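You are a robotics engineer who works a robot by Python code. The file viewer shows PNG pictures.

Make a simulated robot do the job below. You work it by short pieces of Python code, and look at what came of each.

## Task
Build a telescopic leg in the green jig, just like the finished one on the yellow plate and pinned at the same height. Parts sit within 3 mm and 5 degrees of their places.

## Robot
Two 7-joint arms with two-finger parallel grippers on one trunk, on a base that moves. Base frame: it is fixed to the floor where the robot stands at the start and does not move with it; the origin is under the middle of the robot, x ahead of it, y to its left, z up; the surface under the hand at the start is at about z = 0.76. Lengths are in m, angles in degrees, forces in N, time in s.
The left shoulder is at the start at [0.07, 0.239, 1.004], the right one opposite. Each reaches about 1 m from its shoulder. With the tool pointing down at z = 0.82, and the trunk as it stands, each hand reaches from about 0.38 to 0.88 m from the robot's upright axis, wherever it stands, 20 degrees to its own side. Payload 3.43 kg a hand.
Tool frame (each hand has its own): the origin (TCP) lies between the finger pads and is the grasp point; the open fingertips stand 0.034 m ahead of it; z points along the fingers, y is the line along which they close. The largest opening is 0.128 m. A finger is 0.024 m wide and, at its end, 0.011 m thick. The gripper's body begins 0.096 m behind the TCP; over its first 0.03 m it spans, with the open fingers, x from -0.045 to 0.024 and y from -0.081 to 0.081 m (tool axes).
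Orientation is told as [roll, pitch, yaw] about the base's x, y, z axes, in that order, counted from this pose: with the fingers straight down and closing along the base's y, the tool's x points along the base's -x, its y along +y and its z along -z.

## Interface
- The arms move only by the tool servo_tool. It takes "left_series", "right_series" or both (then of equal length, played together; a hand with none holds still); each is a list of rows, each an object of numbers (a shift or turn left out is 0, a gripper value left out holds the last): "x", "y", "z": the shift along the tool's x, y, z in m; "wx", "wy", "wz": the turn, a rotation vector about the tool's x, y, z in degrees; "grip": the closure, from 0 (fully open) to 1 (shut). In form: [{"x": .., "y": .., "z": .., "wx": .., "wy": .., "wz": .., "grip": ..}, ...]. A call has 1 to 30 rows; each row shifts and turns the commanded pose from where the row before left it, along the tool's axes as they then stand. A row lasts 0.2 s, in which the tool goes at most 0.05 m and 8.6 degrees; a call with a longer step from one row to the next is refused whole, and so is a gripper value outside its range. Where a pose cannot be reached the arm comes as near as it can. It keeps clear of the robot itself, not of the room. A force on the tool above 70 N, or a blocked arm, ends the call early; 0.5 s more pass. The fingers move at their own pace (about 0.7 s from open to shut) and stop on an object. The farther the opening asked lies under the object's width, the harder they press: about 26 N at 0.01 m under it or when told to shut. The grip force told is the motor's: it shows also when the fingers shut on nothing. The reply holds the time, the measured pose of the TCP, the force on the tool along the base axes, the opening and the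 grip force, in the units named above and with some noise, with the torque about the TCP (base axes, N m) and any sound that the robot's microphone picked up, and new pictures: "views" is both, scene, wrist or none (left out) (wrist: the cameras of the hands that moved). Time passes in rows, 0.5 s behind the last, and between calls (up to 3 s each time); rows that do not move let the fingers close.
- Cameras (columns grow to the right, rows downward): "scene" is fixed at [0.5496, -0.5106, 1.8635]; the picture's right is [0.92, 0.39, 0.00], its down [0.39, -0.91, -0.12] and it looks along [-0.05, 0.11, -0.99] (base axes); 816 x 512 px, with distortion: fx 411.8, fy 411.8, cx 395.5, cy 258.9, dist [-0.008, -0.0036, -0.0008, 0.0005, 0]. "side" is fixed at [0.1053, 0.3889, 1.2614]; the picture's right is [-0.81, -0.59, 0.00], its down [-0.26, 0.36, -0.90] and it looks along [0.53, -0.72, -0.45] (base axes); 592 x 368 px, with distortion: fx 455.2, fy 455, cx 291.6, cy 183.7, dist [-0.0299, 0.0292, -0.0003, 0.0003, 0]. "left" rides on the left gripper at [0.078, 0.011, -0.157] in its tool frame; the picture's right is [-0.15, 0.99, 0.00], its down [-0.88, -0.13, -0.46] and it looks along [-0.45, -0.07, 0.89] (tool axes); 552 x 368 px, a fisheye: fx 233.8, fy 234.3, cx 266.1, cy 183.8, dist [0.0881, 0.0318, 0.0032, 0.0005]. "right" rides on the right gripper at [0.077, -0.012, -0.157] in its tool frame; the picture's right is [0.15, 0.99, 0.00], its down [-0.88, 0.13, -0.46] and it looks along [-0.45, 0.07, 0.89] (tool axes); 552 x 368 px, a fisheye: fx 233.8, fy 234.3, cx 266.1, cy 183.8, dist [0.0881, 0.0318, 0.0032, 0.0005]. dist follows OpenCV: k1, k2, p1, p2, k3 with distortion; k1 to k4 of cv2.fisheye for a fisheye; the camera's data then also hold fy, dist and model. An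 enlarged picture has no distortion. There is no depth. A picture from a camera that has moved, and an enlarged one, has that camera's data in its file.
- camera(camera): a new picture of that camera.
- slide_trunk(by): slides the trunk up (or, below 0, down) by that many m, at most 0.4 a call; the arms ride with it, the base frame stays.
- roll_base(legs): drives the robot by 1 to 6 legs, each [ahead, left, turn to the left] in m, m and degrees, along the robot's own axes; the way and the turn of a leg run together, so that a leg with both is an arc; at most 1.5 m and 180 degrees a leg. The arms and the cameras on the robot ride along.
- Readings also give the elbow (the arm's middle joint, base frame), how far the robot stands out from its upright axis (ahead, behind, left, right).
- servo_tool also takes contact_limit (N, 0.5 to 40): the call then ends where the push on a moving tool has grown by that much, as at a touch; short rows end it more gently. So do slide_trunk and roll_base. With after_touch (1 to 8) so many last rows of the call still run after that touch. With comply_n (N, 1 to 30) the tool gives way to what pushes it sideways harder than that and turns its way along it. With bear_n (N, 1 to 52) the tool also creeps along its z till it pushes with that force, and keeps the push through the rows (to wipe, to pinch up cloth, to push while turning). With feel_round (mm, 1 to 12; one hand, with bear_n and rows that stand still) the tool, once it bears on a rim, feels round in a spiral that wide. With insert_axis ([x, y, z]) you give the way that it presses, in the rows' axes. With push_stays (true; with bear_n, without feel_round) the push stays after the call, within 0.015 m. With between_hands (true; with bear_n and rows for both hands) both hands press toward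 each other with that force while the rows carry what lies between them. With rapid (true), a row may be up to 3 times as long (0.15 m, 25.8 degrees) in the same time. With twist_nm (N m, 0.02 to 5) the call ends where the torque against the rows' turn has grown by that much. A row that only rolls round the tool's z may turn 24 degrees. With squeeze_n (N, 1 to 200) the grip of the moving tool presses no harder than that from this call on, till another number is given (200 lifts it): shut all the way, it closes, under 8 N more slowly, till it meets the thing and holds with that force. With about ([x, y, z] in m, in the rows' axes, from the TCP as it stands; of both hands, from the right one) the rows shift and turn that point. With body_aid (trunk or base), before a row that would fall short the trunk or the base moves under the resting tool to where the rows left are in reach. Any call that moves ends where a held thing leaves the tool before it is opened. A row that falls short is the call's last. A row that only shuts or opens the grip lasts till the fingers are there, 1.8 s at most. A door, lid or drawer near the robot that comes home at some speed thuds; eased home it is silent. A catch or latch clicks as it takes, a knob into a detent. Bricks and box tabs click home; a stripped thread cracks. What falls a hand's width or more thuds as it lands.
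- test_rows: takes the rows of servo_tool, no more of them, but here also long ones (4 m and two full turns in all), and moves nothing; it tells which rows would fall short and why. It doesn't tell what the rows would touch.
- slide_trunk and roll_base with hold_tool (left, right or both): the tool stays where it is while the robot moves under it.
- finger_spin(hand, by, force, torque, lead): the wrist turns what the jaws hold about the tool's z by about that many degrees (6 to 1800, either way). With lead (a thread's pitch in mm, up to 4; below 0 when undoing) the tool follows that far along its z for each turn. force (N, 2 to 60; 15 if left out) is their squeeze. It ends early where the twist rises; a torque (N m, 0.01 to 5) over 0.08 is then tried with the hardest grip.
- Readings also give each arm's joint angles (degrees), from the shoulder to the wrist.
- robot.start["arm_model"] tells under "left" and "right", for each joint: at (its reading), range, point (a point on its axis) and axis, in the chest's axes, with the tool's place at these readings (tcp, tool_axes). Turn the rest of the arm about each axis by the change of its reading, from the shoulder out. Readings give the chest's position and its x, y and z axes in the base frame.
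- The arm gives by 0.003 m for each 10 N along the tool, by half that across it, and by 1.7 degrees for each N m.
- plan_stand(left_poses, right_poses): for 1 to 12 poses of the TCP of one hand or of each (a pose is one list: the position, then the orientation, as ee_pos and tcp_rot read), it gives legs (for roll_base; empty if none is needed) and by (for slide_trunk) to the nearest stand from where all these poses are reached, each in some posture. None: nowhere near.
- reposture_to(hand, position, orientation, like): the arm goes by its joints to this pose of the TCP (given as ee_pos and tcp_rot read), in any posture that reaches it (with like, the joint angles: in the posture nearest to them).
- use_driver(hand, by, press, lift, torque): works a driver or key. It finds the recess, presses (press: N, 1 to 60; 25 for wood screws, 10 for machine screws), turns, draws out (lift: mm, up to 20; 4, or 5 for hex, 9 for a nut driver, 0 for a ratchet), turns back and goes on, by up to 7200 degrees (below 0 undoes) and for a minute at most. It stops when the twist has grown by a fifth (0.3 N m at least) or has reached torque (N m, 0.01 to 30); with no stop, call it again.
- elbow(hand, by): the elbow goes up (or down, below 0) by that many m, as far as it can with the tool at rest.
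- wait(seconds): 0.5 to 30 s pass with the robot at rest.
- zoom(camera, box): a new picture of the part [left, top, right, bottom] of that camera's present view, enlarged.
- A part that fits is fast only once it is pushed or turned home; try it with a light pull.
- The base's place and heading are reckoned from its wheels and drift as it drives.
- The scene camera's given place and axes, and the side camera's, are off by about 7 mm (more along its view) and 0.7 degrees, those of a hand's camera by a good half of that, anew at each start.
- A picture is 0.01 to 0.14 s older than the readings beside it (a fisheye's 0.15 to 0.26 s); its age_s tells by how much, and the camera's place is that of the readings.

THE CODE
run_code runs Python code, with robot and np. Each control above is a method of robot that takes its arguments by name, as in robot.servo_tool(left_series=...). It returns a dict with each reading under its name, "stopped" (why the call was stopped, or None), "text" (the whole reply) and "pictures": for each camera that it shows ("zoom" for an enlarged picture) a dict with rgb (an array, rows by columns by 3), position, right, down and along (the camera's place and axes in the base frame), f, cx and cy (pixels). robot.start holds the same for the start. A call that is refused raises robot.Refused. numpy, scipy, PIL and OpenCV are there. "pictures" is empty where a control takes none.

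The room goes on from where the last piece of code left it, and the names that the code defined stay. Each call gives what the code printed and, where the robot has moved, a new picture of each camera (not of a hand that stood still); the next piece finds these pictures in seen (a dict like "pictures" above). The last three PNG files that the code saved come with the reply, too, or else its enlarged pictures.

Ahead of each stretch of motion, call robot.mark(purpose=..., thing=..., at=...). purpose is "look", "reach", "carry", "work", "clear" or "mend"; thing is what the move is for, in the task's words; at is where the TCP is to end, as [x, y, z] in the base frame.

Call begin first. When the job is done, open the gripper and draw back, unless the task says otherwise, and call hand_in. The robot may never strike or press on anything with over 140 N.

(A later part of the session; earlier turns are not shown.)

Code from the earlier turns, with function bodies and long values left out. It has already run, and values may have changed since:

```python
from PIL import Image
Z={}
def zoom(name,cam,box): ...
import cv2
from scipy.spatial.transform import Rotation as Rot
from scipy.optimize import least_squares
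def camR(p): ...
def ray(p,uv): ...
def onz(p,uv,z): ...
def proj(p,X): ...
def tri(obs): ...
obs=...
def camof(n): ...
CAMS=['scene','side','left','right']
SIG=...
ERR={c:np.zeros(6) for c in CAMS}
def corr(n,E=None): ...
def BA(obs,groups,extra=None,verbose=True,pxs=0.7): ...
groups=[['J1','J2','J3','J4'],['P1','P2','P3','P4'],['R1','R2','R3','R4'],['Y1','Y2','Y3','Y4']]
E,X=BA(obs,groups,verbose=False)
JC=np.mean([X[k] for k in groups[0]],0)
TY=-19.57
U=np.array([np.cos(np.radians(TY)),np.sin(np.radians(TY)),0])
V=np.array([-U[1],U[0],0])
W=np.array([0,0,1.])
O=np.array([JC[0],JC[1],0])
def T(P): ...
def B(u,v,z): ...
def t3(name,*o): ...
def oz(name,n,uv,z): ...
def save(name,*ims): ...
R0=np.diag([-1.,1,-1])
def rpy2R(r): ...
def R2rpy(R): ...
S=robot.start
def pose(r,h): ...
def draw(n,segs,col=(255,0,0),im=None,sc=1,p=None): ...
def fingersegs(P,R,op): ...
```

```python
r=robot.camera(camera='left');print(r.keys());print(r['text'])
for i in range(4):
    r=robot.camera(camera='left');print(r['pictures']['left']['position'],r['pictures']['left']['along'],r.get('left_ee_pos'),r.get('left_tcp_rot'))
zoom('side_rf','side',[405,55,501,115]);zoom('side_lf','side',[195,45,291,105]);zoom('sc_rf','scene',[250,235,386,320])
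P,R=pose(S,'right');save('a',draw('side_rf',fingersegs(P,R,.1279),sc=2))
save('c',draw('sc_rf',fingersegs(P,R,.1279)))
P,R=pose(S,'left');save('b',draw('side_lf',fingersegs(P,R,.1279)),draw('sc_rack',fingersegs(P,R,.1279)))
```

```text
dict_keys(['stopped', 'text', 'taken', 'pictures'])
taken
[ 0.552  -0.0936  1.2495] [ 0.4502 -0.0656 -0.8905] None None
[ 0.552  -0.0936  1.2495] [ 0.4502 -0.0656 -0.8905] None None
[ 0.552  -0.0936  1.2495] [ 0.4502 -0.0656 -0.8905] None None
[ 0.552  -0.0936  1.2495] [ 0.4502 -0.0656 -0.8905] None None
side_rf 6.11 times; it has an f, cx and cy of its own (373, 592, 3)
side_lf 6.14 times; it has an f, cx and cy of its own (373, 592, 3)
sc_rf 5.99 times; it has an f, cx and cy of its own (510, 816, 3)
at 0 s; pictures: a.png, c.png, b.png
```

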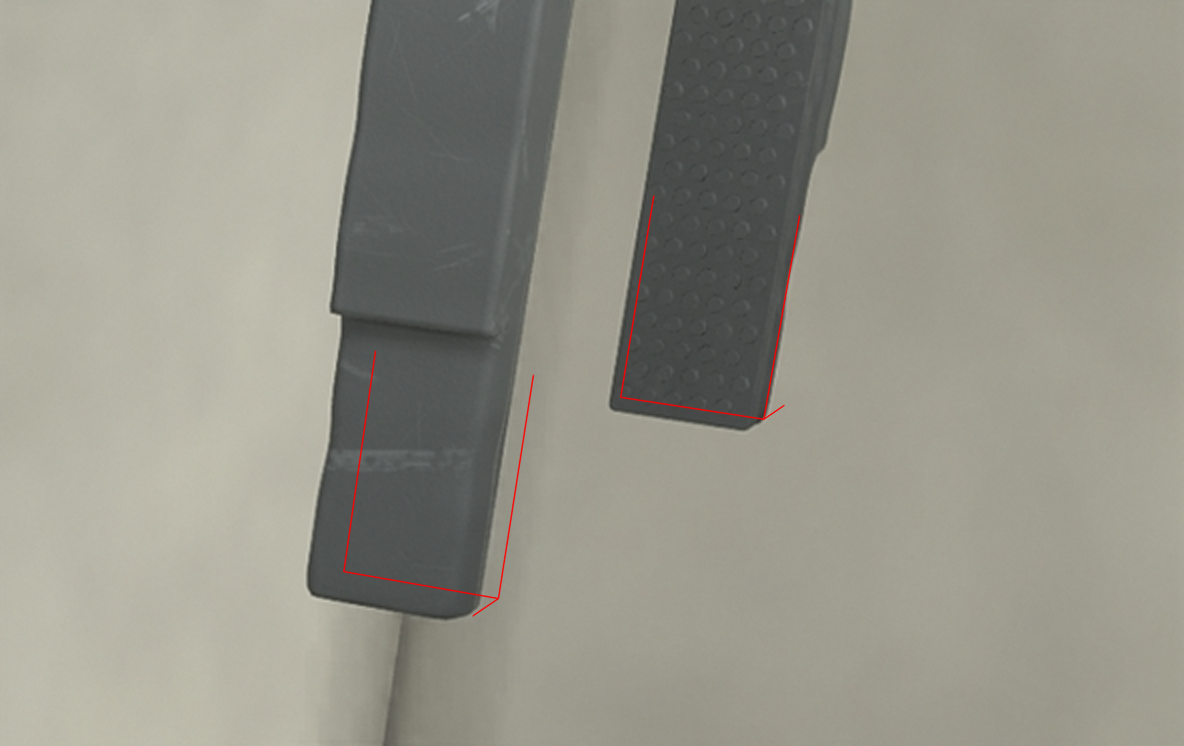

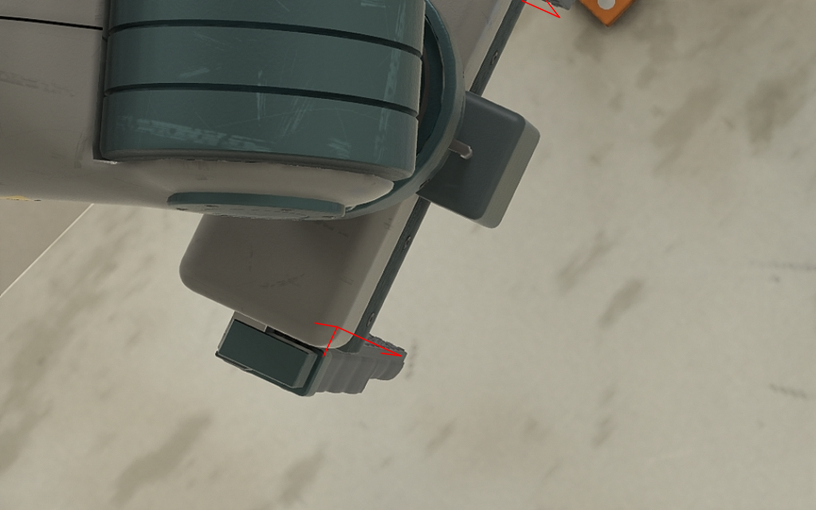

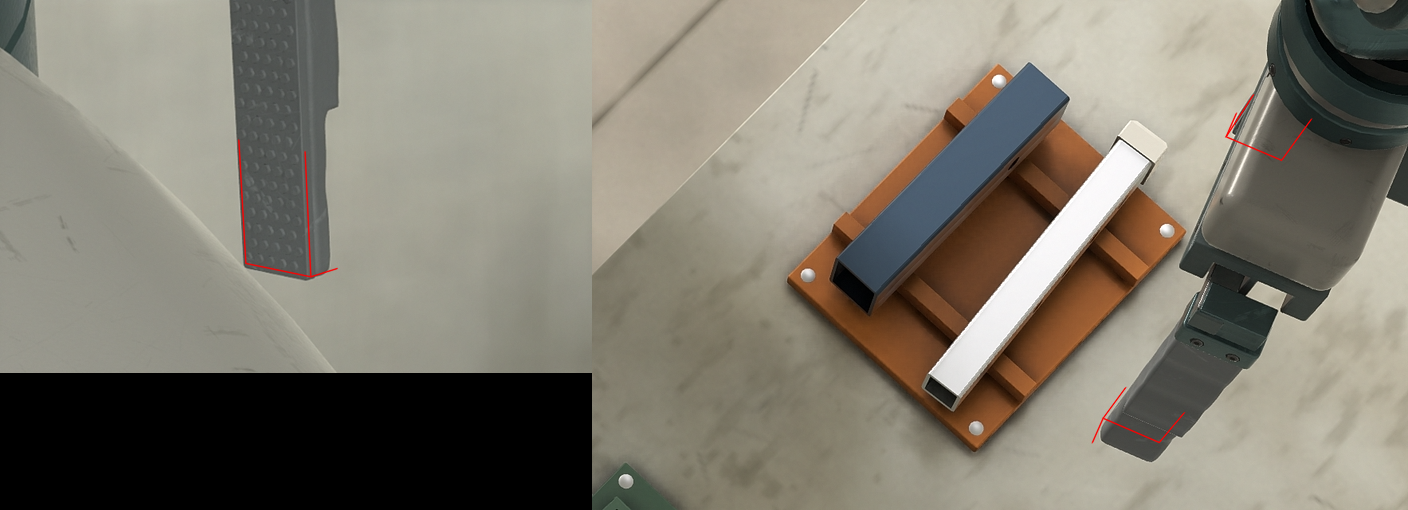

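```python
FING=[]  # (picture, hand-pose key, tool point, uv)
POSES={'L0':pose(S,'left'),'R0':pose(S,'right')}
h=.1279/2
FING+=[('l_f1','L0',(.012,-h,.034),(302,153.5)),('l_f1','L0',(-.012,-h,.034),(366,353)),('l_f2','L0',(.012,h,.034),(712.5-552,159)),('l_f2','L0',(-.012,h,.034),(713.5-552,367)),
       ('r_f1','R0',(.012,-h,.034),(357,156)),('r_f1','R0',(-.012,-h,.034),(356,366)),('r_f2','R0',(.012,h,.034),(754-552,152)),('r_f2','R0',(-.012,h,.034),(693-552,346)),
       ('side_rf','R0',(-.012,-h,.034),(304,204.5)),('side_rf','R0',(.012,-h,.034),(374,215.3)),
       ('side_lf','L0',(-.012,-h,.034),(244,267)),('side_lf','L0',(.012,-h,.034),(309,280.5))]
def fextra(E,X):
    r=[]
    for n,k,t,uv in FING:
        P,R=POSES[k]; r+=list((proj(corr(n,E),P+R@np.array(t))[0]-uv)/(3.0))
    return r
E,X=BA(obs,groups,extra=fextra);print(np.round(np.array(fextra(E,X))*3,1).reshape(-1,2).tolist())
ERR.update(E)
JC=np.mean([X[k] for k in groups[0]],0);print(JC);O=np.array([JC[0],JC[1],0])
for a,b in [('J1','J2'),('J4','J1'),('R1','R2'),('R4','R1')]:
    d=X[b]-X[a];print(a,b,np.linalg.norm(d)*1000,np.degrees(np.arctan2(d[1],d[0])))
```

```text
scene [-8.7973  7.0399  3.6122] [-0.1907 -0.1969 -1.0807]
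side [-2.9834 -0.1978  0.7155] [-0.2512  0.0316 -0.1128]
left [-0.4333 -2.014   3.1802] [ 0.1325 -0.0124  0.2146]
right [-2.1145  0.9297 -3.1245] [-0.411  -0.392  -0.1642]
J1 [ 0.4242 -0.1832  0.7674] [('sc_jig', [0.3, 0.2]), ('l_collar', [-0.1, -0.1]), ('r_jig', [0.2, -0.0])]
J2 [ 0.4881 -0.2059  0.7674] [('sc_jig', [0.0, 0.4]), ('l_collar', [-0.1, -0.1]), ('r_jig', [0.3, 0.1])]
J3 [ 0.4539 -0.302   0.7674] [('sc_jig', [-0.3, 0.2]), ('l_collar', [0.1, 0.2]), ('r_jig', [0.2, 0.0])]
J4 [ 0.39   -0.2794  0.7674] [('sc_jig', [-0.2, 0.1]), ('l_collar', [-0.1, -0.2]), ('r_jig', [-0.1, 0.4]), ('side_pin', [-0.1, 0.3])]
P1 [ 0.3461 -0.3432  0.7675] [('sc_jig', [-0.2, 0.3]), ('r_jig', [0.1, -0.1]), ('side_pin', [-0.2, 0.1])]
P2 [ 0.3725 -0.3527  0.7675] [('sc_jig', [0.2, 0.0]), ('r_jig', [-0.0, -0.3]), ('side_pin', [-0.1, -0.0])]
P3 [ 0.3565 -0.3979  0.7675] [('sc_jig', [0.2, 0.1]), ('r_jig', [0.1, -0.1])]
P4 [ 0.3301 -0.3884  0.7675] [('r_jig', [0.1, -0.4]), ('side_pin', [-0.3, -0.3])]
R1 [0.5188 0.1077 0.7674] [('sc_rack', [0.5, -0.1]), ('l_rack', [0.4, 0.2]), ('r_rack', [-0.0, -0.2]), ('side_rack', [0.5, -0.0])]
R2 [0.6354 0.0661 0.7674] [('sc_rack', [0.0, -0.3]), ('l_rack', [-0.2, -0.1]), ('r_rack', [-0.1, 0.1])]
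R3 [ 0.5841 -0.0789  0.7675] [('sc_rack', [-0.1, -0.1]), ('l_rack', [0.1, 0.1]), ('r_rack', [-0.1, -0.0])]
R4 [ 0.4673 -0.0375  0.7675] [('sc_rack', [-0.1, -0.0]), ('l_rack', [0.1, 0.0]), ('r_rack', [-0.1, -0.0])]
Y1 [ 0.5474 -0.371   0.7611] [('sc_sample', [-0.7, -0.2]), ('l_sample', [-0.6, 0.6]), ('r_sample', [0.3, 0.6])]
Y2 [ 0.6505 -0.4086  0.7612] [('sc_sample', [0.2, -0.2]), ('l_sample', [-0.5, -0.0])]
Y3 [ 0.6073 -0.5295  0.7612] [('sc_sample', [0.4, -0.3]), ('r_sample', [-0.4, -0.2])]
Y4 [ 0.5045 -0.4929  0.7613] [('sc_sample', [-0.3, -0.1]), ('l_sample', [0.5, 0.1]), ('r_sample', [-0.4, 0.6]), ('side_s_bot', [0.3, 0.6])]
[[0.7, -3.4], [2.3, 1.4], [-1.5, -3.1], [-1.5, 4.3], [1.6, -0.9], [1.4, 3.5], [-0.9, -4.0], [-2.9, 0.7], [2.1, -2.8], [3.5, -2.6], [-2.0, -1.8], [-2.1, -1.9]]
[ 0.439  -0.2426  0.7674]
J1 J2 67.81759549400394 -19.560068341789897
J4 J1 102.05269866304815 70.40291943871213
R1 R2 123.78542889866857 -19.651546180637215
R4 R1 154.01789777857346 70.44645510199061
at 0 s; pictures: none, as the robot has not moved
```

```python
zoom('side_foot','side',[342,108,438,168]);zoom('l_col2','left',[180,88,244,152]);zoom('sc_col2','scene',[404,171,540,256]);zoom('sc_head','scene',[362,296,498,381])
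def crop(n,box,sc,im=None):
    im=Z[n]['rgb'] if im is None else im
    c=cv2.resize(im[box[1]:box[3],box[0]:box[2]],None,fx=sc,fy=sc,interpolation=cv2.INTER_CUBIC);return c
def gam(im,g=0.6): return (255*(im/255.)**g).astype(np.uint8)
save('a',Z['side_foot']['rgb'],gam(Z['l_col2']['rgb']))
save('b',gam(Z['sc_col2']['rgb']));save('c',Z['sc_head']['rgb'])
```

```text
side_foot 6.14 times; it has an f, cx and cy of its own (373, 592, 3)
l_col2 7.76 times; it has an f, cx and cy of its own (552, 552, 3)
sc_col2 6.00 times; it has an f, cx and cy of its own (510, 816, 3)
sc_head 5.98 times; it has an f, cx and cy of its own (510, 816, 3)
at 0 s; pictures: a.png, b.png, c.png
```

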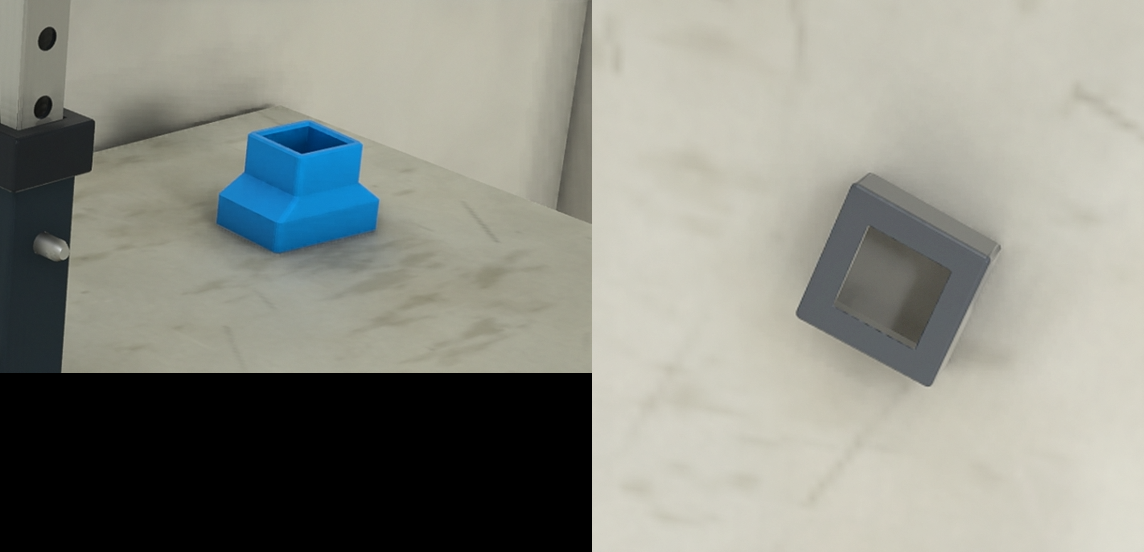

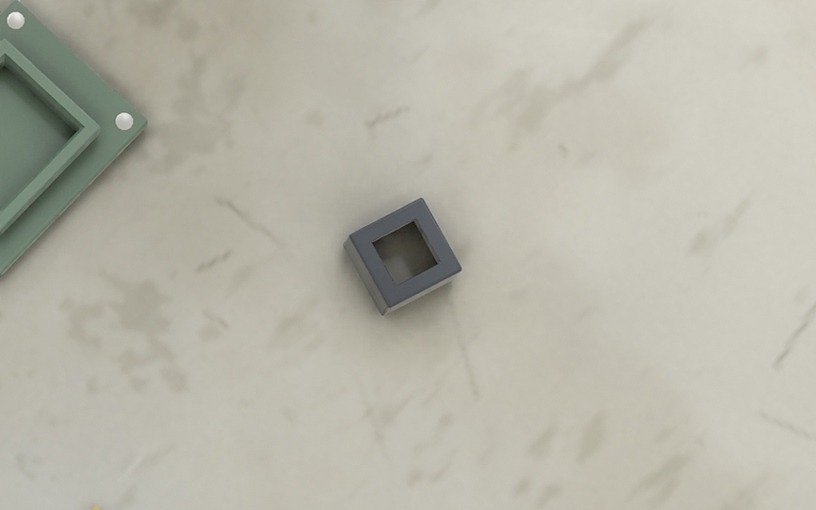

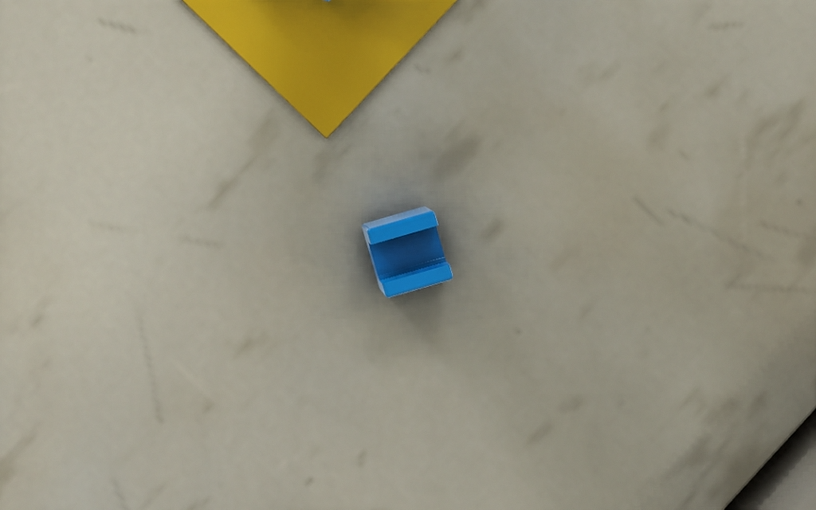

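```python
from scipy.ndimage import map_coordinates, gaussian_filter
def Rz(a): return Rot.from_euler('z',a,degrees=True).as_matrix()
# primitives: ('box',cx,cy,sx,sy,z0,z1) occludes ; ('rect',sx,sy,z) only edges ; ('circ',centre,normal-axis,r)
def box_edges(b):
    _,cx,cy,sx,sy,z0,z1=b;lo=np.array([cx-sx/2,cy-sy/2,z0]);hi=np.array([cx+sx/2,cy+sy/2,z1]);E_=[]
    for ax in range(3):
        o=[i for i in range(3) if i!=ax]
        for s0 in (0,1):
            for s1 in (0,1):
                a=lo.copy();a[o[0]]=(lo,hi)[s0][o[0]];a[o[1]]=(lo,hi)[s1][o[1]];c=a.copy();c[ax]=hi[ax];E_.append((a,c))
    return E_
def edges(prims):
    E_=[]
    for b in prims:
        if b[0]=='box': E_+=box_edges(b)
        elif b[0]=='rect':
            _,sx,sy,z=b;c=[np.array([i*sx/2,j*sy/2,z]) for i,j in [(1,1),(-1,1),(-1,-1),(1,-1)]];E_+=[(c[i],c[(i+1)%4]) for i in range(4)]
        elif b[0]=='circ':
            _,c,ax,r=b;o=[i for i in range(3) if i!=ax];pts=[]
            for t in np.linspace(0,2*np.pi,17):
                q=np.array(c,float);q[o[0]]+=r*np.cos(t);q[o[1]]+=r*np.sin(t);pts.append(q)
            E_+=list(zip(pts[:-1],pts[1:]))
    return np.array(E_)
def hidden(prims,cam,pts,eps=2e-4):
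    hid=np.zeros(len(pts),bool);d=cam-pts
    d=np.where(np.abs(d)<1e-9,1e-9,d)
    for b in prims:
        if b[0] not in('box','occ'): continue
        _,cx,cy,sx,sy,z0,z1=b;lo=np.array([cx-sx/2,cy-sy/2,z0])+eps;hi=np.array([cx+sx/2,cy+sy/2,z1])-eps
        t0=(lo-pts)/d;t1=(hi-pts)/d;tn=np.minimum(t0,t1).max(1);tf=np.maximum(t0,t1).min(1)
        hid|=(tn<tf)&(tf>0)&(tn<1)
    return hid
def gripocc(P,R,op):
    return (P,R,[('occ',0,s*(op/2+.008),.027,.018,-.1,.0355) for s in(-1,1)]+[('occ',-.0105,0,.072,.2,-.25,-.094)])
GR={}
def grad(n):
    if n not in GR or GR[n][0] is not Z[n]['rgb']:
        im=(Z[n]['rgb']/255.)**0.7*255
        GR[n]=(Z[n]['rgb'],gaussian_filter(im,(0.9,0.9,0)))
    return GR[n][1]
def efit(model,x0,sig,names,rng=(8,5,3,2),occ={},show='fit',sc=1,thr=2.5,pad=40,step=5):
    x=np.array(x0,float);x0=x.copy();sig=np.array(sig,float);C={n:corr(n) for n in names}
    def samples(x):
        P,R,pr=model(x);Ee=edges(pr);out={}
        for n in names:
            p=C[n];qa=proj(p,Ee[:,0]@R.T+P);qb=proj(p,Ee[:,1]@R.T+P);L=np.linalg.norm(qb-qa,axis=1);I=[];Tt=[]
            for i,l in enumerate(L):
                m=int(np.clip(l/step,1,60));I+=[i]*m;Tt+=list(.06+.88*(np.arange(m)+.5)/m)
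            I=np.array(I);Tt=np.array(Tt);pts=Ee[I,0]+(Ee[I,1]-Ee[I,0])*Tt[:,None];wp=pts@R.T+P
            ok=~hidden(pr,R.T@(p['position']-P),pts)
            for Po,Ro,po in occ.get(n,[]): ok&=~hidden(po,Ro.T@(p['position']-Po),(wp-Po)@Ro)
            q=proj(p,wp);H,Wd=Z[n]['rgb'].shape[:2];ok&=(q[:,0]>4)&(q[:,0]<Wd-5)&(q[:,1]>4)&(q[:,1]<H-5)
            t=(qb-qa)[I]/(L[I,None]+1e-9);nr=np.c_[-t[:,1],t[:,0]]
            out[n]=(I[ok],Tt[ok],q[ok],nr[ok])
        return out
    for rg in rng:
        M={}
        for n,(I,Tt,q,nr) in samples(x).items():
            s=np.arange(-rg-1,rg+1.01,.25);pp=q[:,None]+nr[:,None]*s[None,:,None];im=grad(n)
            pf=np.stack([map_coordinates(im[...,c],[pp[...,1],pp[...,0]],order=1,mode='nearest') for c in range(3)],-1)
            g=np.linalg.norm(pf[:,8:]-pf[:,:-8],axis=-1)/2;ss=s[4:-4]
            pk=np.zeros_like(g);pk[:,1:-1]=g[:,1:-1]*((g[:,1:-1]>=g[:,2:])&(g[:,1:-1]>=g[:,:-2]))
            j=(np.sqrt(pk)*np.exp(-.5*(ss/rg)**2)).argmax(1);ok=pk[np.arange(len(j)),j]>thr
            M[n]=(I[ok],Tt[ok],(q+nr*ss[j][:,None])[ok],nr[ok])
        def res(d):
            xx=x0+d*sig;P,R,pr=model(xx);Ee=edges(pr);r=[d*1.0]
            for n,(I,Tt,q,nr) in M.items():
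                if len(I): r.append(((proj(C[n],(Ee[I,0]+(Ee[I,1]-Ee[I,0])*Tt[:,None])@R.T+P)-q)*nr).sum(1)*0.7)
            return np.concatenate(r)
        s=least_squares(res,(x-x0)/sig,loss='soft_l1',f_scale=0.6,diff_step=None);x=x0+s.x*sig
    if show:
        ims=[]
        for n,(I,Tt,q,nr) in samples(x).items():
            if not len(q): continue
            H,Wd=Z[n]['rgb'].shape[:2];a=np.maximum(q.min(0)-pad,0).astype(int);b=np.minimum(q.max(0)+pad,[Wd,H]).astype(int)
            k=min(sc*500/(b[1]-a[1]),sc*600/(b[0]-a[0]));im=np.ascontiguousarray(crop(n,[a[0],a[1],b[0],b[1]],k,gam(Z[n]['rgb'],.75)))
            for w in (q-a+.5)*k-.5: cv2.circle(im,tuple(np.round(w*16).astype(int).tolist()),14,(255,0,0),-1,cv2.LINE_AA,4)
            ims.append(im)
        save(show,*ims)
    return x
ZT=0.76
c=onz(corr('sc_foot'),(386,303),.806);a=onz(corr('sc_foot'),(415,168),.775)-onz(corr('sc_foot'),(283,295),.775)
def foot_pr(bx=.047,by=.065,bh=.015,s=.039,z0=.026,z1=.046,hs=.031): return [('box',0,0,bx,by,0,bh),('box',0,0,s,s,z0,z1),('occ',0,0,s,s+.004,0,z0),('rect',hs,hs,z1)]
xf=efit(lambda x:(np.r_[x[:2],ZT],Rz(x[2]),foot_pr(*x[3:])),[c[0],c[1],np.degrees(np.arctan2(a[1],a[0]))-90,.047,.065,.015,.039,.026,.046,.031],[.01,.01,5]+[.002]*7,['sc_foot','side_foot'],show='a');print('foot',xf)
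c=onz(corr('sc_col2'),(406,252),.78);a=onz(corr('sc_col2'),(423,197),.78)-onz(corr('sc_col2'),(348,236),.78)
def col_pr(s=.039,h=.02,hs=.023): return [('box',0,0,s,s,0,h),('rect',hs,hs,h)]
xc=efit(lambda x:(np.r_[x[:2],ZT],Rz(x[2]),col_pr(*x[3:])),[c[0],c[1],np.degrees(np.arctan2(a[1],a[0]))-90,.039,.02,.023],[.01,.01,5]+[.002]*3,['sc_col2','l_col2'],show='b');print('collar',xc)
c=onz(corr('sc_head'),(410,254),.795);a=onz(corr('sc_head'),(434,210),.795)-onz(corr('sc_head'),(367,229),.795)
def head_pr(s=.03,h=.036,hf=.02,w=.007): return [('box',0,0,s,s,0,hf),('box',s/2-w/2,0,w,s,hf,h),('box',-s/2+w/2,0,w,s,hf,h)]
zoom('l_head','left',[62,136,110,184])
xh=efit(lambda x:(np.r_[x[:2],ZT],Rz(x[2]),head_pr(*x[3:])),[c[0],c[1],np.degrees(np.arctan2(a[1],a[0]))-90,.03,.036,.02,.007],[.01,.01,5]+[.002]*4,['sc_head','l_head'],show='c');print('head',xh)
```

```text
foot [  0.6183  -0.8002 -23.9484   0.0461   0.064    0.0147   0.0397   0.0243   0.0435   0.0304]
collar [  0.6272  -0.2124 -38.2511   0.0378   0.0179   0.0229]
l_head 7.31 times; it has an f, cx and cy of its own (552, 552, 3)
head [  0.6575  -0.5597 -50.8876   0.0294   0.0349   0.0201   0.0062]
at 0 s; pictures: a.png, b.png, c.png
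```

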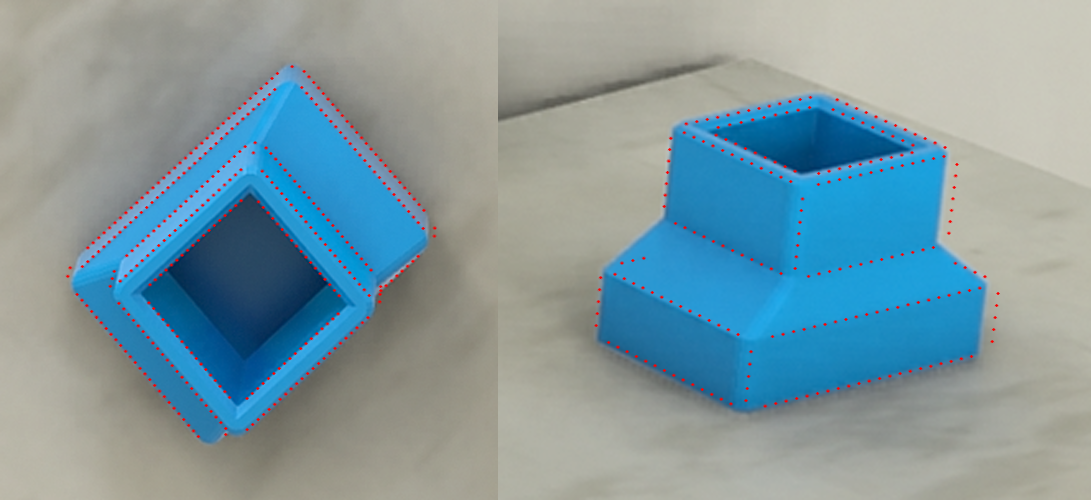

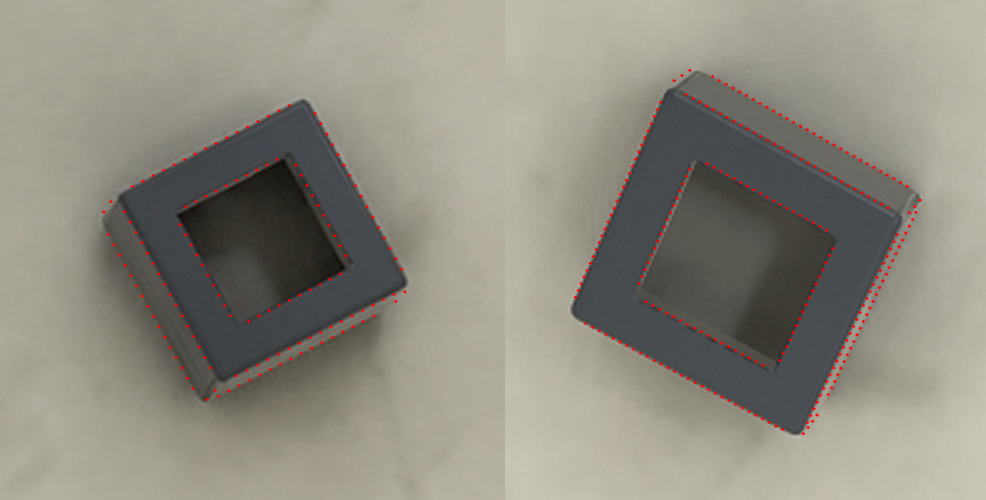

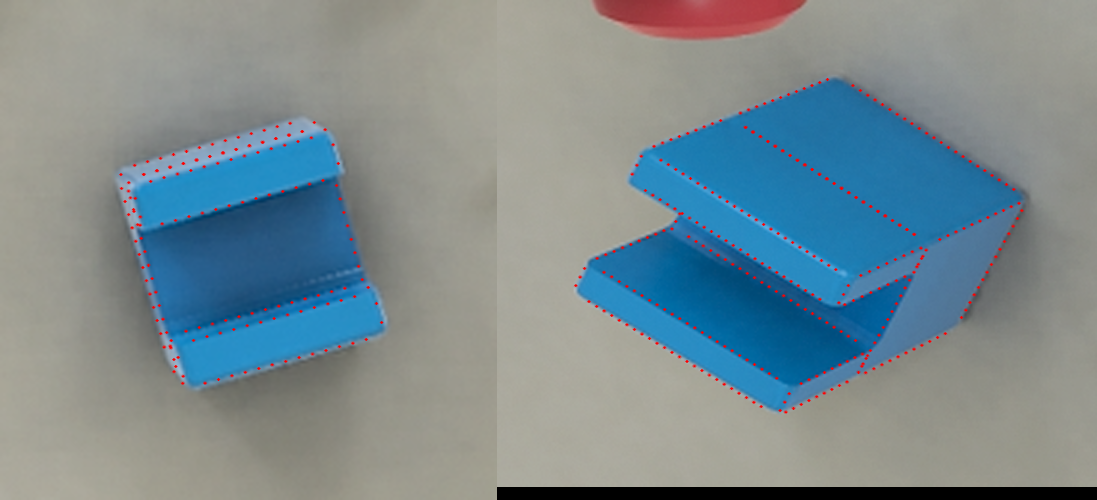

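```python
def Rx(a): return Rot.from_euler('x',a,degrees=True).as_matrix()
def Ry(a): return Rot.from_euler('y',a,degrees=True).as_matrix()
def outer_pr(s=.03,L=.15,hz=.11,hr=.0045,si=.027): return [('box',0,0,s,s,0,L),('circ',(s/2,0,hz),0,hr),('circ',(-s/2,0,hz),0,hr)]
c=B(-.015,.205,.793)
xo=efit(lambda x:(x[:3],Rz(x[3])@Rx(-90),outer_pr(*x[4:])),[*c,TY,.03,.15,.11,.0045],[.005]*3+[3]+[.002]*4,['sc_rack','l_rack','r_rack','side_rack'],rng=(4,3,2),show='a',sc=.8);print('outer',xo)
def inner_pr(s=.022,L=.178,ss=.026,sl=.014,h1=.034,pt=.025,hr=.0045):
    return [('box',0,0,s,s,sl,L),('box',0,0,ss,ss,.003,sl),('box',0,0,ss-.005,ss-.005,0,.003)]+[('circ',(g*s/2,0,h1+i*pt),0,hr) for i in range(4) for g in(-1,1)]
yw=TY+4.8;c=B(.0573,.1957,.789)+.178*Rz(yw)@[0,1,0]
xi=efit(lambda x:(x[:3],Rz(x[3])@Rx(90),inner_pr(*x[4:])),[*c,yw,.022,.178,.026,.014,.034,.025,.0045],[.005]*3+[3]+[.002]*7,['sc_rack','l_rack','r_rack','side_rack'],rng=(5,4,3,2),show='b',sc=.8);print('inner',xi)
def sample_pr(ft,cb,ct,ha,hb,h0,h1,cs,hs):
    return [('box',0,0,.046,.064,0,.015),('box',0,0,.038,.038,.025,ft),('occ',0,0,.038,.04,0,.025),('box',0,0,.03,.03,ft,cb),('box',0,0,cs,cs,cb,ct),('box',0,0,.022,.022,ct,h0),('circ',(-.011,0,ha),0,.0045),('circ',(-.011,0,hb),0,.0045),('box',0,0,hs,hs,h0,h0+.02),('box',hs/2-.0033,0,.0066,hs,h0+.02,h1),('box',-hs/2+.0033,0,.0066,hs,h0+.02,h1)]
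c=B(.1905,-.14,.7612)
xs=efit(lambda x:(x[:3],Rz(x[3]),sample_pr(*x[4:])),[*c,TY,.045,.147,.166,.172,.197,.253,.288,.038,.03],[.005]*3+[3]+[.003]*9,['side_s_top','side_s_mid','side_s_bot','l_sample','r_sample','sc_sample'],rng=(5,4,3,2),show='c',sc=.7);print('sample',xs,T(xs[:3]))
def jig_pr(ix=.049,iy=.067,ox=.059,oy=.077,zt=.7797,zp=.767): return [('box',0,0,ox,oy,zp,zt),('rect',ix,iy,zt)]
xj=efit(lambda x:(np.r_[x[:2],0],Rz(x[2]),jig_pr(*x[3:])),[*O[:2],TY,.049,.067,.059,.077,.7797,.767],[.003]*2+[1]+[.002]*6,['sc_jig','l_collar','r_jig'],rng=(3,2,2),show=None,thr=1.5);print('jig',xj,T(np.r_[xj[:2],0]))
```

```text
outer [  0.4936  -0.045    0.7923 -19.5359   0.0293   0.1501   0.1103   0.0043]
inner [  0.6042   0.097    0.7882 -14.7071   0.0214   0.1802   0.0245   0.0139   0.0346   0.0251   0.0043]
sample [  0.5716  -0.4386   0.7629 -17.6097   0.0451   0.1453   0.1652   0.1713   0.1964   0.2529   0.2866   0.0371   0.0297] [ 0.1905 -0.1402  0.7629]
jig [  0.439   -0.2426 -19.5528   0.0495   0.0669   0.0598   0.0775   0.779    0.7679] [-0.0001 -0.      0.    ]
at 0 s; pictures: a.png, b.png, c.png
```

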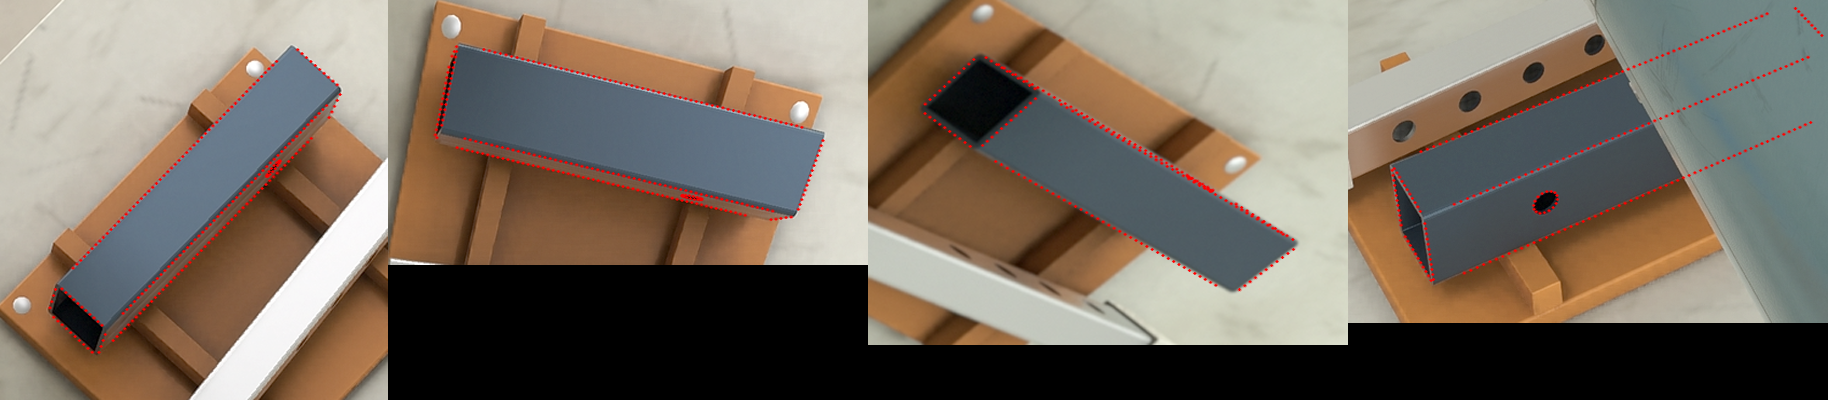

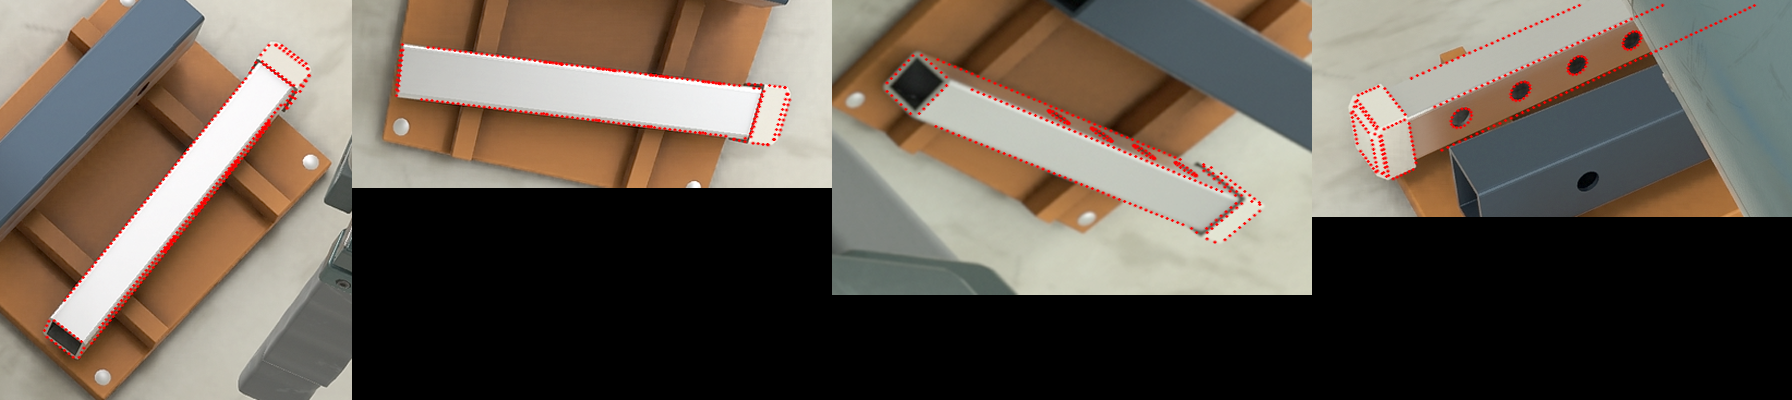

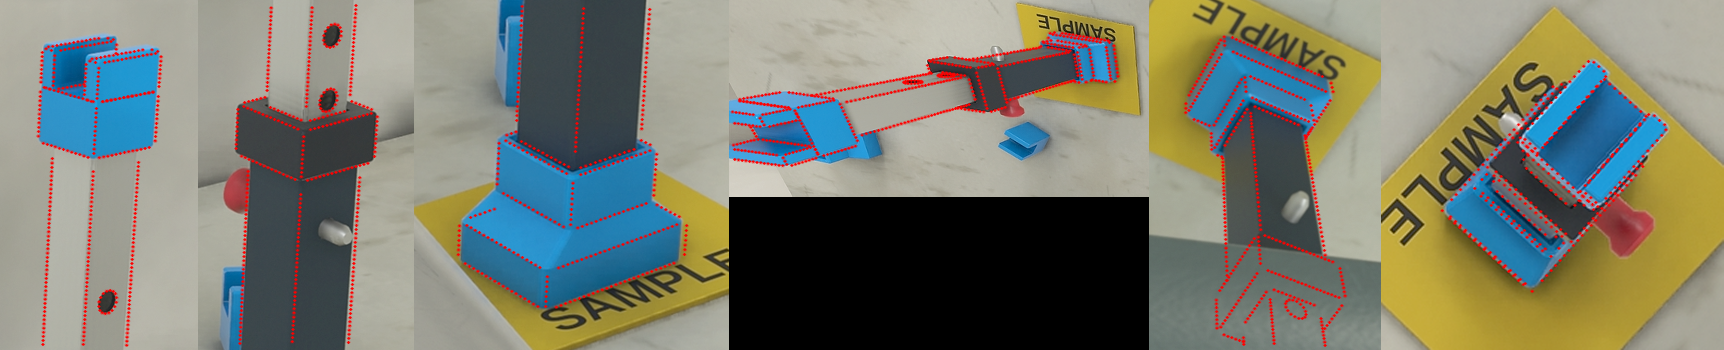

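```python
AM=S['arm_model']
def fk(h,q,chest=None):
    m=AM[h];chest=np.array(S['chest position']) if chest is None else chest;CA=np.array(S['chest axes']).T
    R=np.eye(3);t=np.zeros(3);pts=[]
    for i in range(7):
        p=np.array(m['point'][i]);a=np.array(m['axis'][i]);a=a/np.linalg.norm(a)
        pts.append(R@p+t);Ri=Rot.from_rotvec(a*np.radians(q[i]-m['at'][i])).as_matrix()
        t=t+R@(p-Ri@p);R=R@Ri
    return chest+CA@(R@m['tcp']+t),CA@R@np.array(m['tool_axes']).T,chest+np.array(pts)@CA.T
for h in['left','right']:
    P,R,pts=fk(h,AM[h]['at']);print(P,R2rpy(R),pts[3],np.linalg.norm(pts[3]-pts[1]),np.linalg.norm(pts[5]-pts[3]),np.linalg.norm(P-pts[5]))
def ik(h,P,R,q0,dz=0,w=0.0):
    rg=np.array(AM[h]['range']);ch=np.array(S['chest position'])+[0,0,dz];q0=np.clip(q0,rg[:,0]+.1,rg[:,1]-.1)
    def res(q):
        p,r,_=fk(h,q,ch);return np.r_[(p-P)*1000,np.degrees(Rot.from_matrix(r@R.T).as_rotvec())*3,(q-q0)*0.01]
    s=least_squares(res,q0,bounds=(rg[:,0],rg[:,1]),max_nfev=60);return s.x,np.linalg.norm(s.fun[:6]),fk(h,s.x,ch)[2]
def Rt(yaw,pitch=0): # yaw as told; pitch>0 : the fingers point toward the camera's side (the hand leans away from it)
    return Rz(yaw)@Ry(pitch)@R0
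def chain(h,L,dz=0,q=None):
    q=np.array(AM[h]['at']) if q is None else q
    P0,R0_,_=fk(h,q,np.array(S['chest position'])+[0,0,dz])
    for nm,P,R in L:
        rv=Rot.from_matrix(R@R0_.T).as_rotvec();em=0
        for s in (.25,.5,.75,1):
            q,e,pts=ik(h,P0+(P-P0)*s,Rot.from_rotvec(rv*s).as_matrix()@R0_,q,dz);em=max(em,e)
        P0,R0_=P,R;print('%-10s'%nm,np.round(q),'err %.1f %.1f'%(e,em),'elbowT',np.round(T(pts[3]),2),'wristT',np.round(T(pts[5]),2))
    return q
PIN=np.mean([X[k] for k in groups[1]],0);print('pin',PIN,T(PIN))
for dz in (0,.12,.22):
    print('dz',dz)
    chain('right',[('foot',np.r_[xf[:2],.82]-.006*U,Rt(xf[2],-12)),('jig',B(-.006,0,.826),Rt(TY,-12)),('pin',np.r_[PIN[:2],.84],Rt(TY+70,-35)),('ins',B(.05,0,.905),Rt(TY,55)),('head',np.r_[xh[:2],.80],Rt(xh[2])),('headon',B(0,0,1.09),Rt(TY))],dz)
    chain('left',[('outer',B(-.015,.3,.80),Rt(TY+90,55)),('outer in',B(0,-.008,.92),Rt(TY+90,-35)),('inner',B(.055,.22,.81),Rt(TY+95,-45)),('inner in',B(0,0.02,1.1),Rt(TY+90,45)),('inner dn',B(0,0.02,1.01),Rt(TY+90,45)),('collar',np.r_[xc[:2],.797],Rt(xc[2]+90)),('collar on',B(0,0,1.085),Rt(TY+90))],dz)
```

```text
[ 0.6262 -0.1028  1.0957] [-0.0573 -0.1175  0.0344] [0.4503 0.1455 1.1829] 0.42957589120970496 0.33825572350076705 0.23600676895987532
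[ 0.3724 -0.4963  1.0543] [-0.0917 -0.1489 -0.0457] [ 0.0522 -0.5966  1.244 ] 0.42968989543121183 0.3381950905834209 0.23600770114931094
pin [ 0.3513 -0.3705  0.7675] [-0.0398 -0.1499  0.7675]
dz 0
foot       [-58. 122.  23.  44. 131. -65.  -5.] err 0.0 0.0 elbowT [-0.02 -0.39  1.1 ] wristT [ 0.3  -0.46  1.05]
jig        [-36. 147.  31. 142.  90. -48. 109.] err 0.0 0.0 elbowT [-0.05 -0.25  1.29] wristT [-0.06 -0.    1.06]
pin        [ 32. 117. -45. 144. 113. -33. -27.] err 2.8 29.7 elbowT [-0.29 -0.51  1.17] wristT [-0.08 -0.28  1.03]
ins        [ -57.  147.   35.   87.  164. -100.   44.] err 0.0 0.0 elbowT [ 0.03 -0.22  1.19] wristT [ 0.24 -0.    1.04]
head       [-54. 136.  19.  69. 134. -64.  50.] err 0.0 0.0 elbowT [ 0.01 -0.3   1.16] wristT [ 0.31 -0.23  1.04]
headon     [-13. 147.  37. 112. 145. -80.  62.] err 0.0 0.0 elbowT [-0.17 -0.29  1.36] wristT [-0.   -0.    1.33]
outer      [ 66.  40. -66. 105. 117. -67. 125.] err 0.0 0.0 elbowT [-0.29  0.68  0.87] wristT [-0.02  0.49  0.94]
outer in   [ 113.  -23.  -90.   78.  104. -107.  168.] err 52.3 52.3 elbowT [-0.11  0.26  1.15] wristT [-0.02 -0.06  1.14]
inner      [ 103.  -15. -111.   77.   94. -113.  161.] err 0.0 27.2 elbowT [-0.09  0.33  1.08] wristT [0.07 0.05 0.98]
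inner in   [101.   2. -61.  90. 114. -75. 166.] err 0.0 0.0 elbowT [-0.11  0.46  1.1 ] wristT [-0.    0.19  1.27]
inner dn   [ 93.   5. -66.  98. 107. -69. 166.] err 0.0 0.0 elbowT [-0.11  0.48  1.04] wristT [-0.    0.19  1.18]
collar     [ 93. -16. -91.  52.  94. -90. 120.] err 0.0 0.0 elbowT [-0.08  0.32  1.03] wristT [0.17 0.09 1.03]
collar on  [ 120.  -18.  -74.   64.  114. -107.  161.] err 0.0 0.0 elbowT [-0.13  0.29  1.21] wristT [-0.   -0.    1.32]
dz 0.12
foot       [-66. 128.   0.  49. 161. -45. -16.] err 7.9 7.9 elbowT [ 0.   -0.35  1.2 ] wristT [ 0.29 -0.46  1.05]
jig        [-57. 147.  31. 142.  63. -52. 128.] err 0.0 0.0 elbowT [ 0.03 -0.22  1.3 ] wristT [-0.05 -0.    1.06]
pin        [-15. 121. -36. 143. -26.  -5.  98.] err 0.0 27.2 elbowT [-0.15 -0.45  1.32] wristT [-0.09 -0.28  1.03]
ins        [-58. 147.   9.  93.   3.  77. 172.] err 104.7 104.7 elbowT [ 0.04 -0.23  1.29] wristT [ 0.22 -0.12  1.02]
head       [-62. 147. -14.  75.  22.  35. 172.] err 52.4 91.4 elbowT [ 0.04 -0.24  1.27] wristT [ 0.27 -0.29  1.02]
headon     [ -7. 147.  -5. 131.   3.  33. 172.] err 112.7 112.7 elbowT [-0.2  -0.32  1.48] wristT [ 0.01 -0.15  1.27]
outer      [ 55.  39. -68.  98. 112. -64. 114.] err 0.0 0.0 elbowT [-0.31  0.66  0.93] wristT [-0.02  0.49  0.94]
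outer in   [  93.  -23.  -90.   81.   87. -110.  172.] err 54.3 54.3 elbowT [-0.08  0.27  1.14] wristT [-0.02 -0.06  1.14]
inner      [  87.  -15. -112.   73.   81. -113.  163.] err 0.0 28.3 elbowT [-0.08  0.33  1.09] wristT [0.07 0.05 0.98]
inner in   [ 84.   2. -60. 100.  99. -77. 168.] err 0.0 0.0 elbowT [-0.1   0.46  1.1 ] wristT [-0.    0.19  1.27]
inner dn   [ 76.   4. -65. 103.  92. -72. 165.] err 0.0 0.0 elbowT [-0.11  0.47  1.03] wristT [-0.    0.19  1.18]
collar     [ 80. -17. -90.  50.  81. -87. 119.] err 0.0 0.0 elbowT [-0.08  0.32  1.06] wristT [0.17 0.09 1.03]
collar on  [ 103.  -17.  -72.   78.  100. -106.  169.] err 0.0 0.0 elbowT [-0.09  0.31  1.22] wristT [-0.   -0.    1.32]
dz 0.22
foot       [-66. 124.   0.  64. 152. -22.  -8.] err 51.3 51.3 elbowT [-0.01 -0.38  1.29] wristT [ 0.24 -0.44  1.07]
jig        [-66. 147.  23. 136.  46. -41. 134.] err 28.2 28.2 elbowT [ 0.05 -0.21  1.35] wristT [-0.03 -0.03  1.08]
pin        [-44. 115. -21. 135. -43. -16. 108.] err 0.0 10.2 elbowT [-0.08 -0.44  1.33] wristT [-0.09 -0.28  1.03]
ins        [-66. 147.  10.  94.   3.  64. 172.] err 98.4 98.4 elbowT [ 0.05 -0.22  1.34] wristT [ 0.2  -0.12  1.05]
head       [-66. 147. -10.  83.  24.  17. 172.] err 60.6 83.3 elbowT [ 0.05 -0.23  1.34] wristT [ 0.23 -0.26  1.06]
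headon     [-19. 147.  -5. 138.   5.  13. 172.] err 94.9 94.9 elbowT [-0.13 -0.29  1.55] wristT [-0.01 -0.14  1.28]
outer      [ 48.  35. -69.  89. 110. -63. 103.] err 0.0 0.0 elbowT [-0.32  0.63  0.99] wristT [-0.02  0.49  0.94]
outer in   [  75.  -23.  -90.   80.   69. -114.  170.] err 53.3 53.3 elbowT [-0.09  0.27  1.13] wristT [-0.02 -0.06  1.14]
inner      [  74.  -16. -110.   63.   66. -111.  159.] err 0.0 28.1 elbowT [-0.1   0.32  1.1 ] wristT [0.07 0.05 0.98]
inner in   [ 70.   1. -59. 103.  87. -80. 165.] err 0.0 0.0 elbowT [-0.12  0.45  1.09] wristT [-0.    0.19  1.27]
inner dn   [ 62.   4. -64. 103.  81. -75. 159.] err 0.0 0.0 elbowT [-0.15  0.46  1.03] wristT [-0.    0.19  1.18]
collar     [ 70. -20. -87.  40.  70. -82. 113.] err 0.0 0.0 elbowT [-0.1   0.29  1.09] wristT [0.17 0.09 1.03]
collar on  [  87.  -18.  -71.   84.   85. -109.  171.] err 0.0 0.0 elbowT [-0.08  0.31  1.21] wristT [-0.   -0.    1.32]
at 0 s; pictures: none, as the robot has not moved
```

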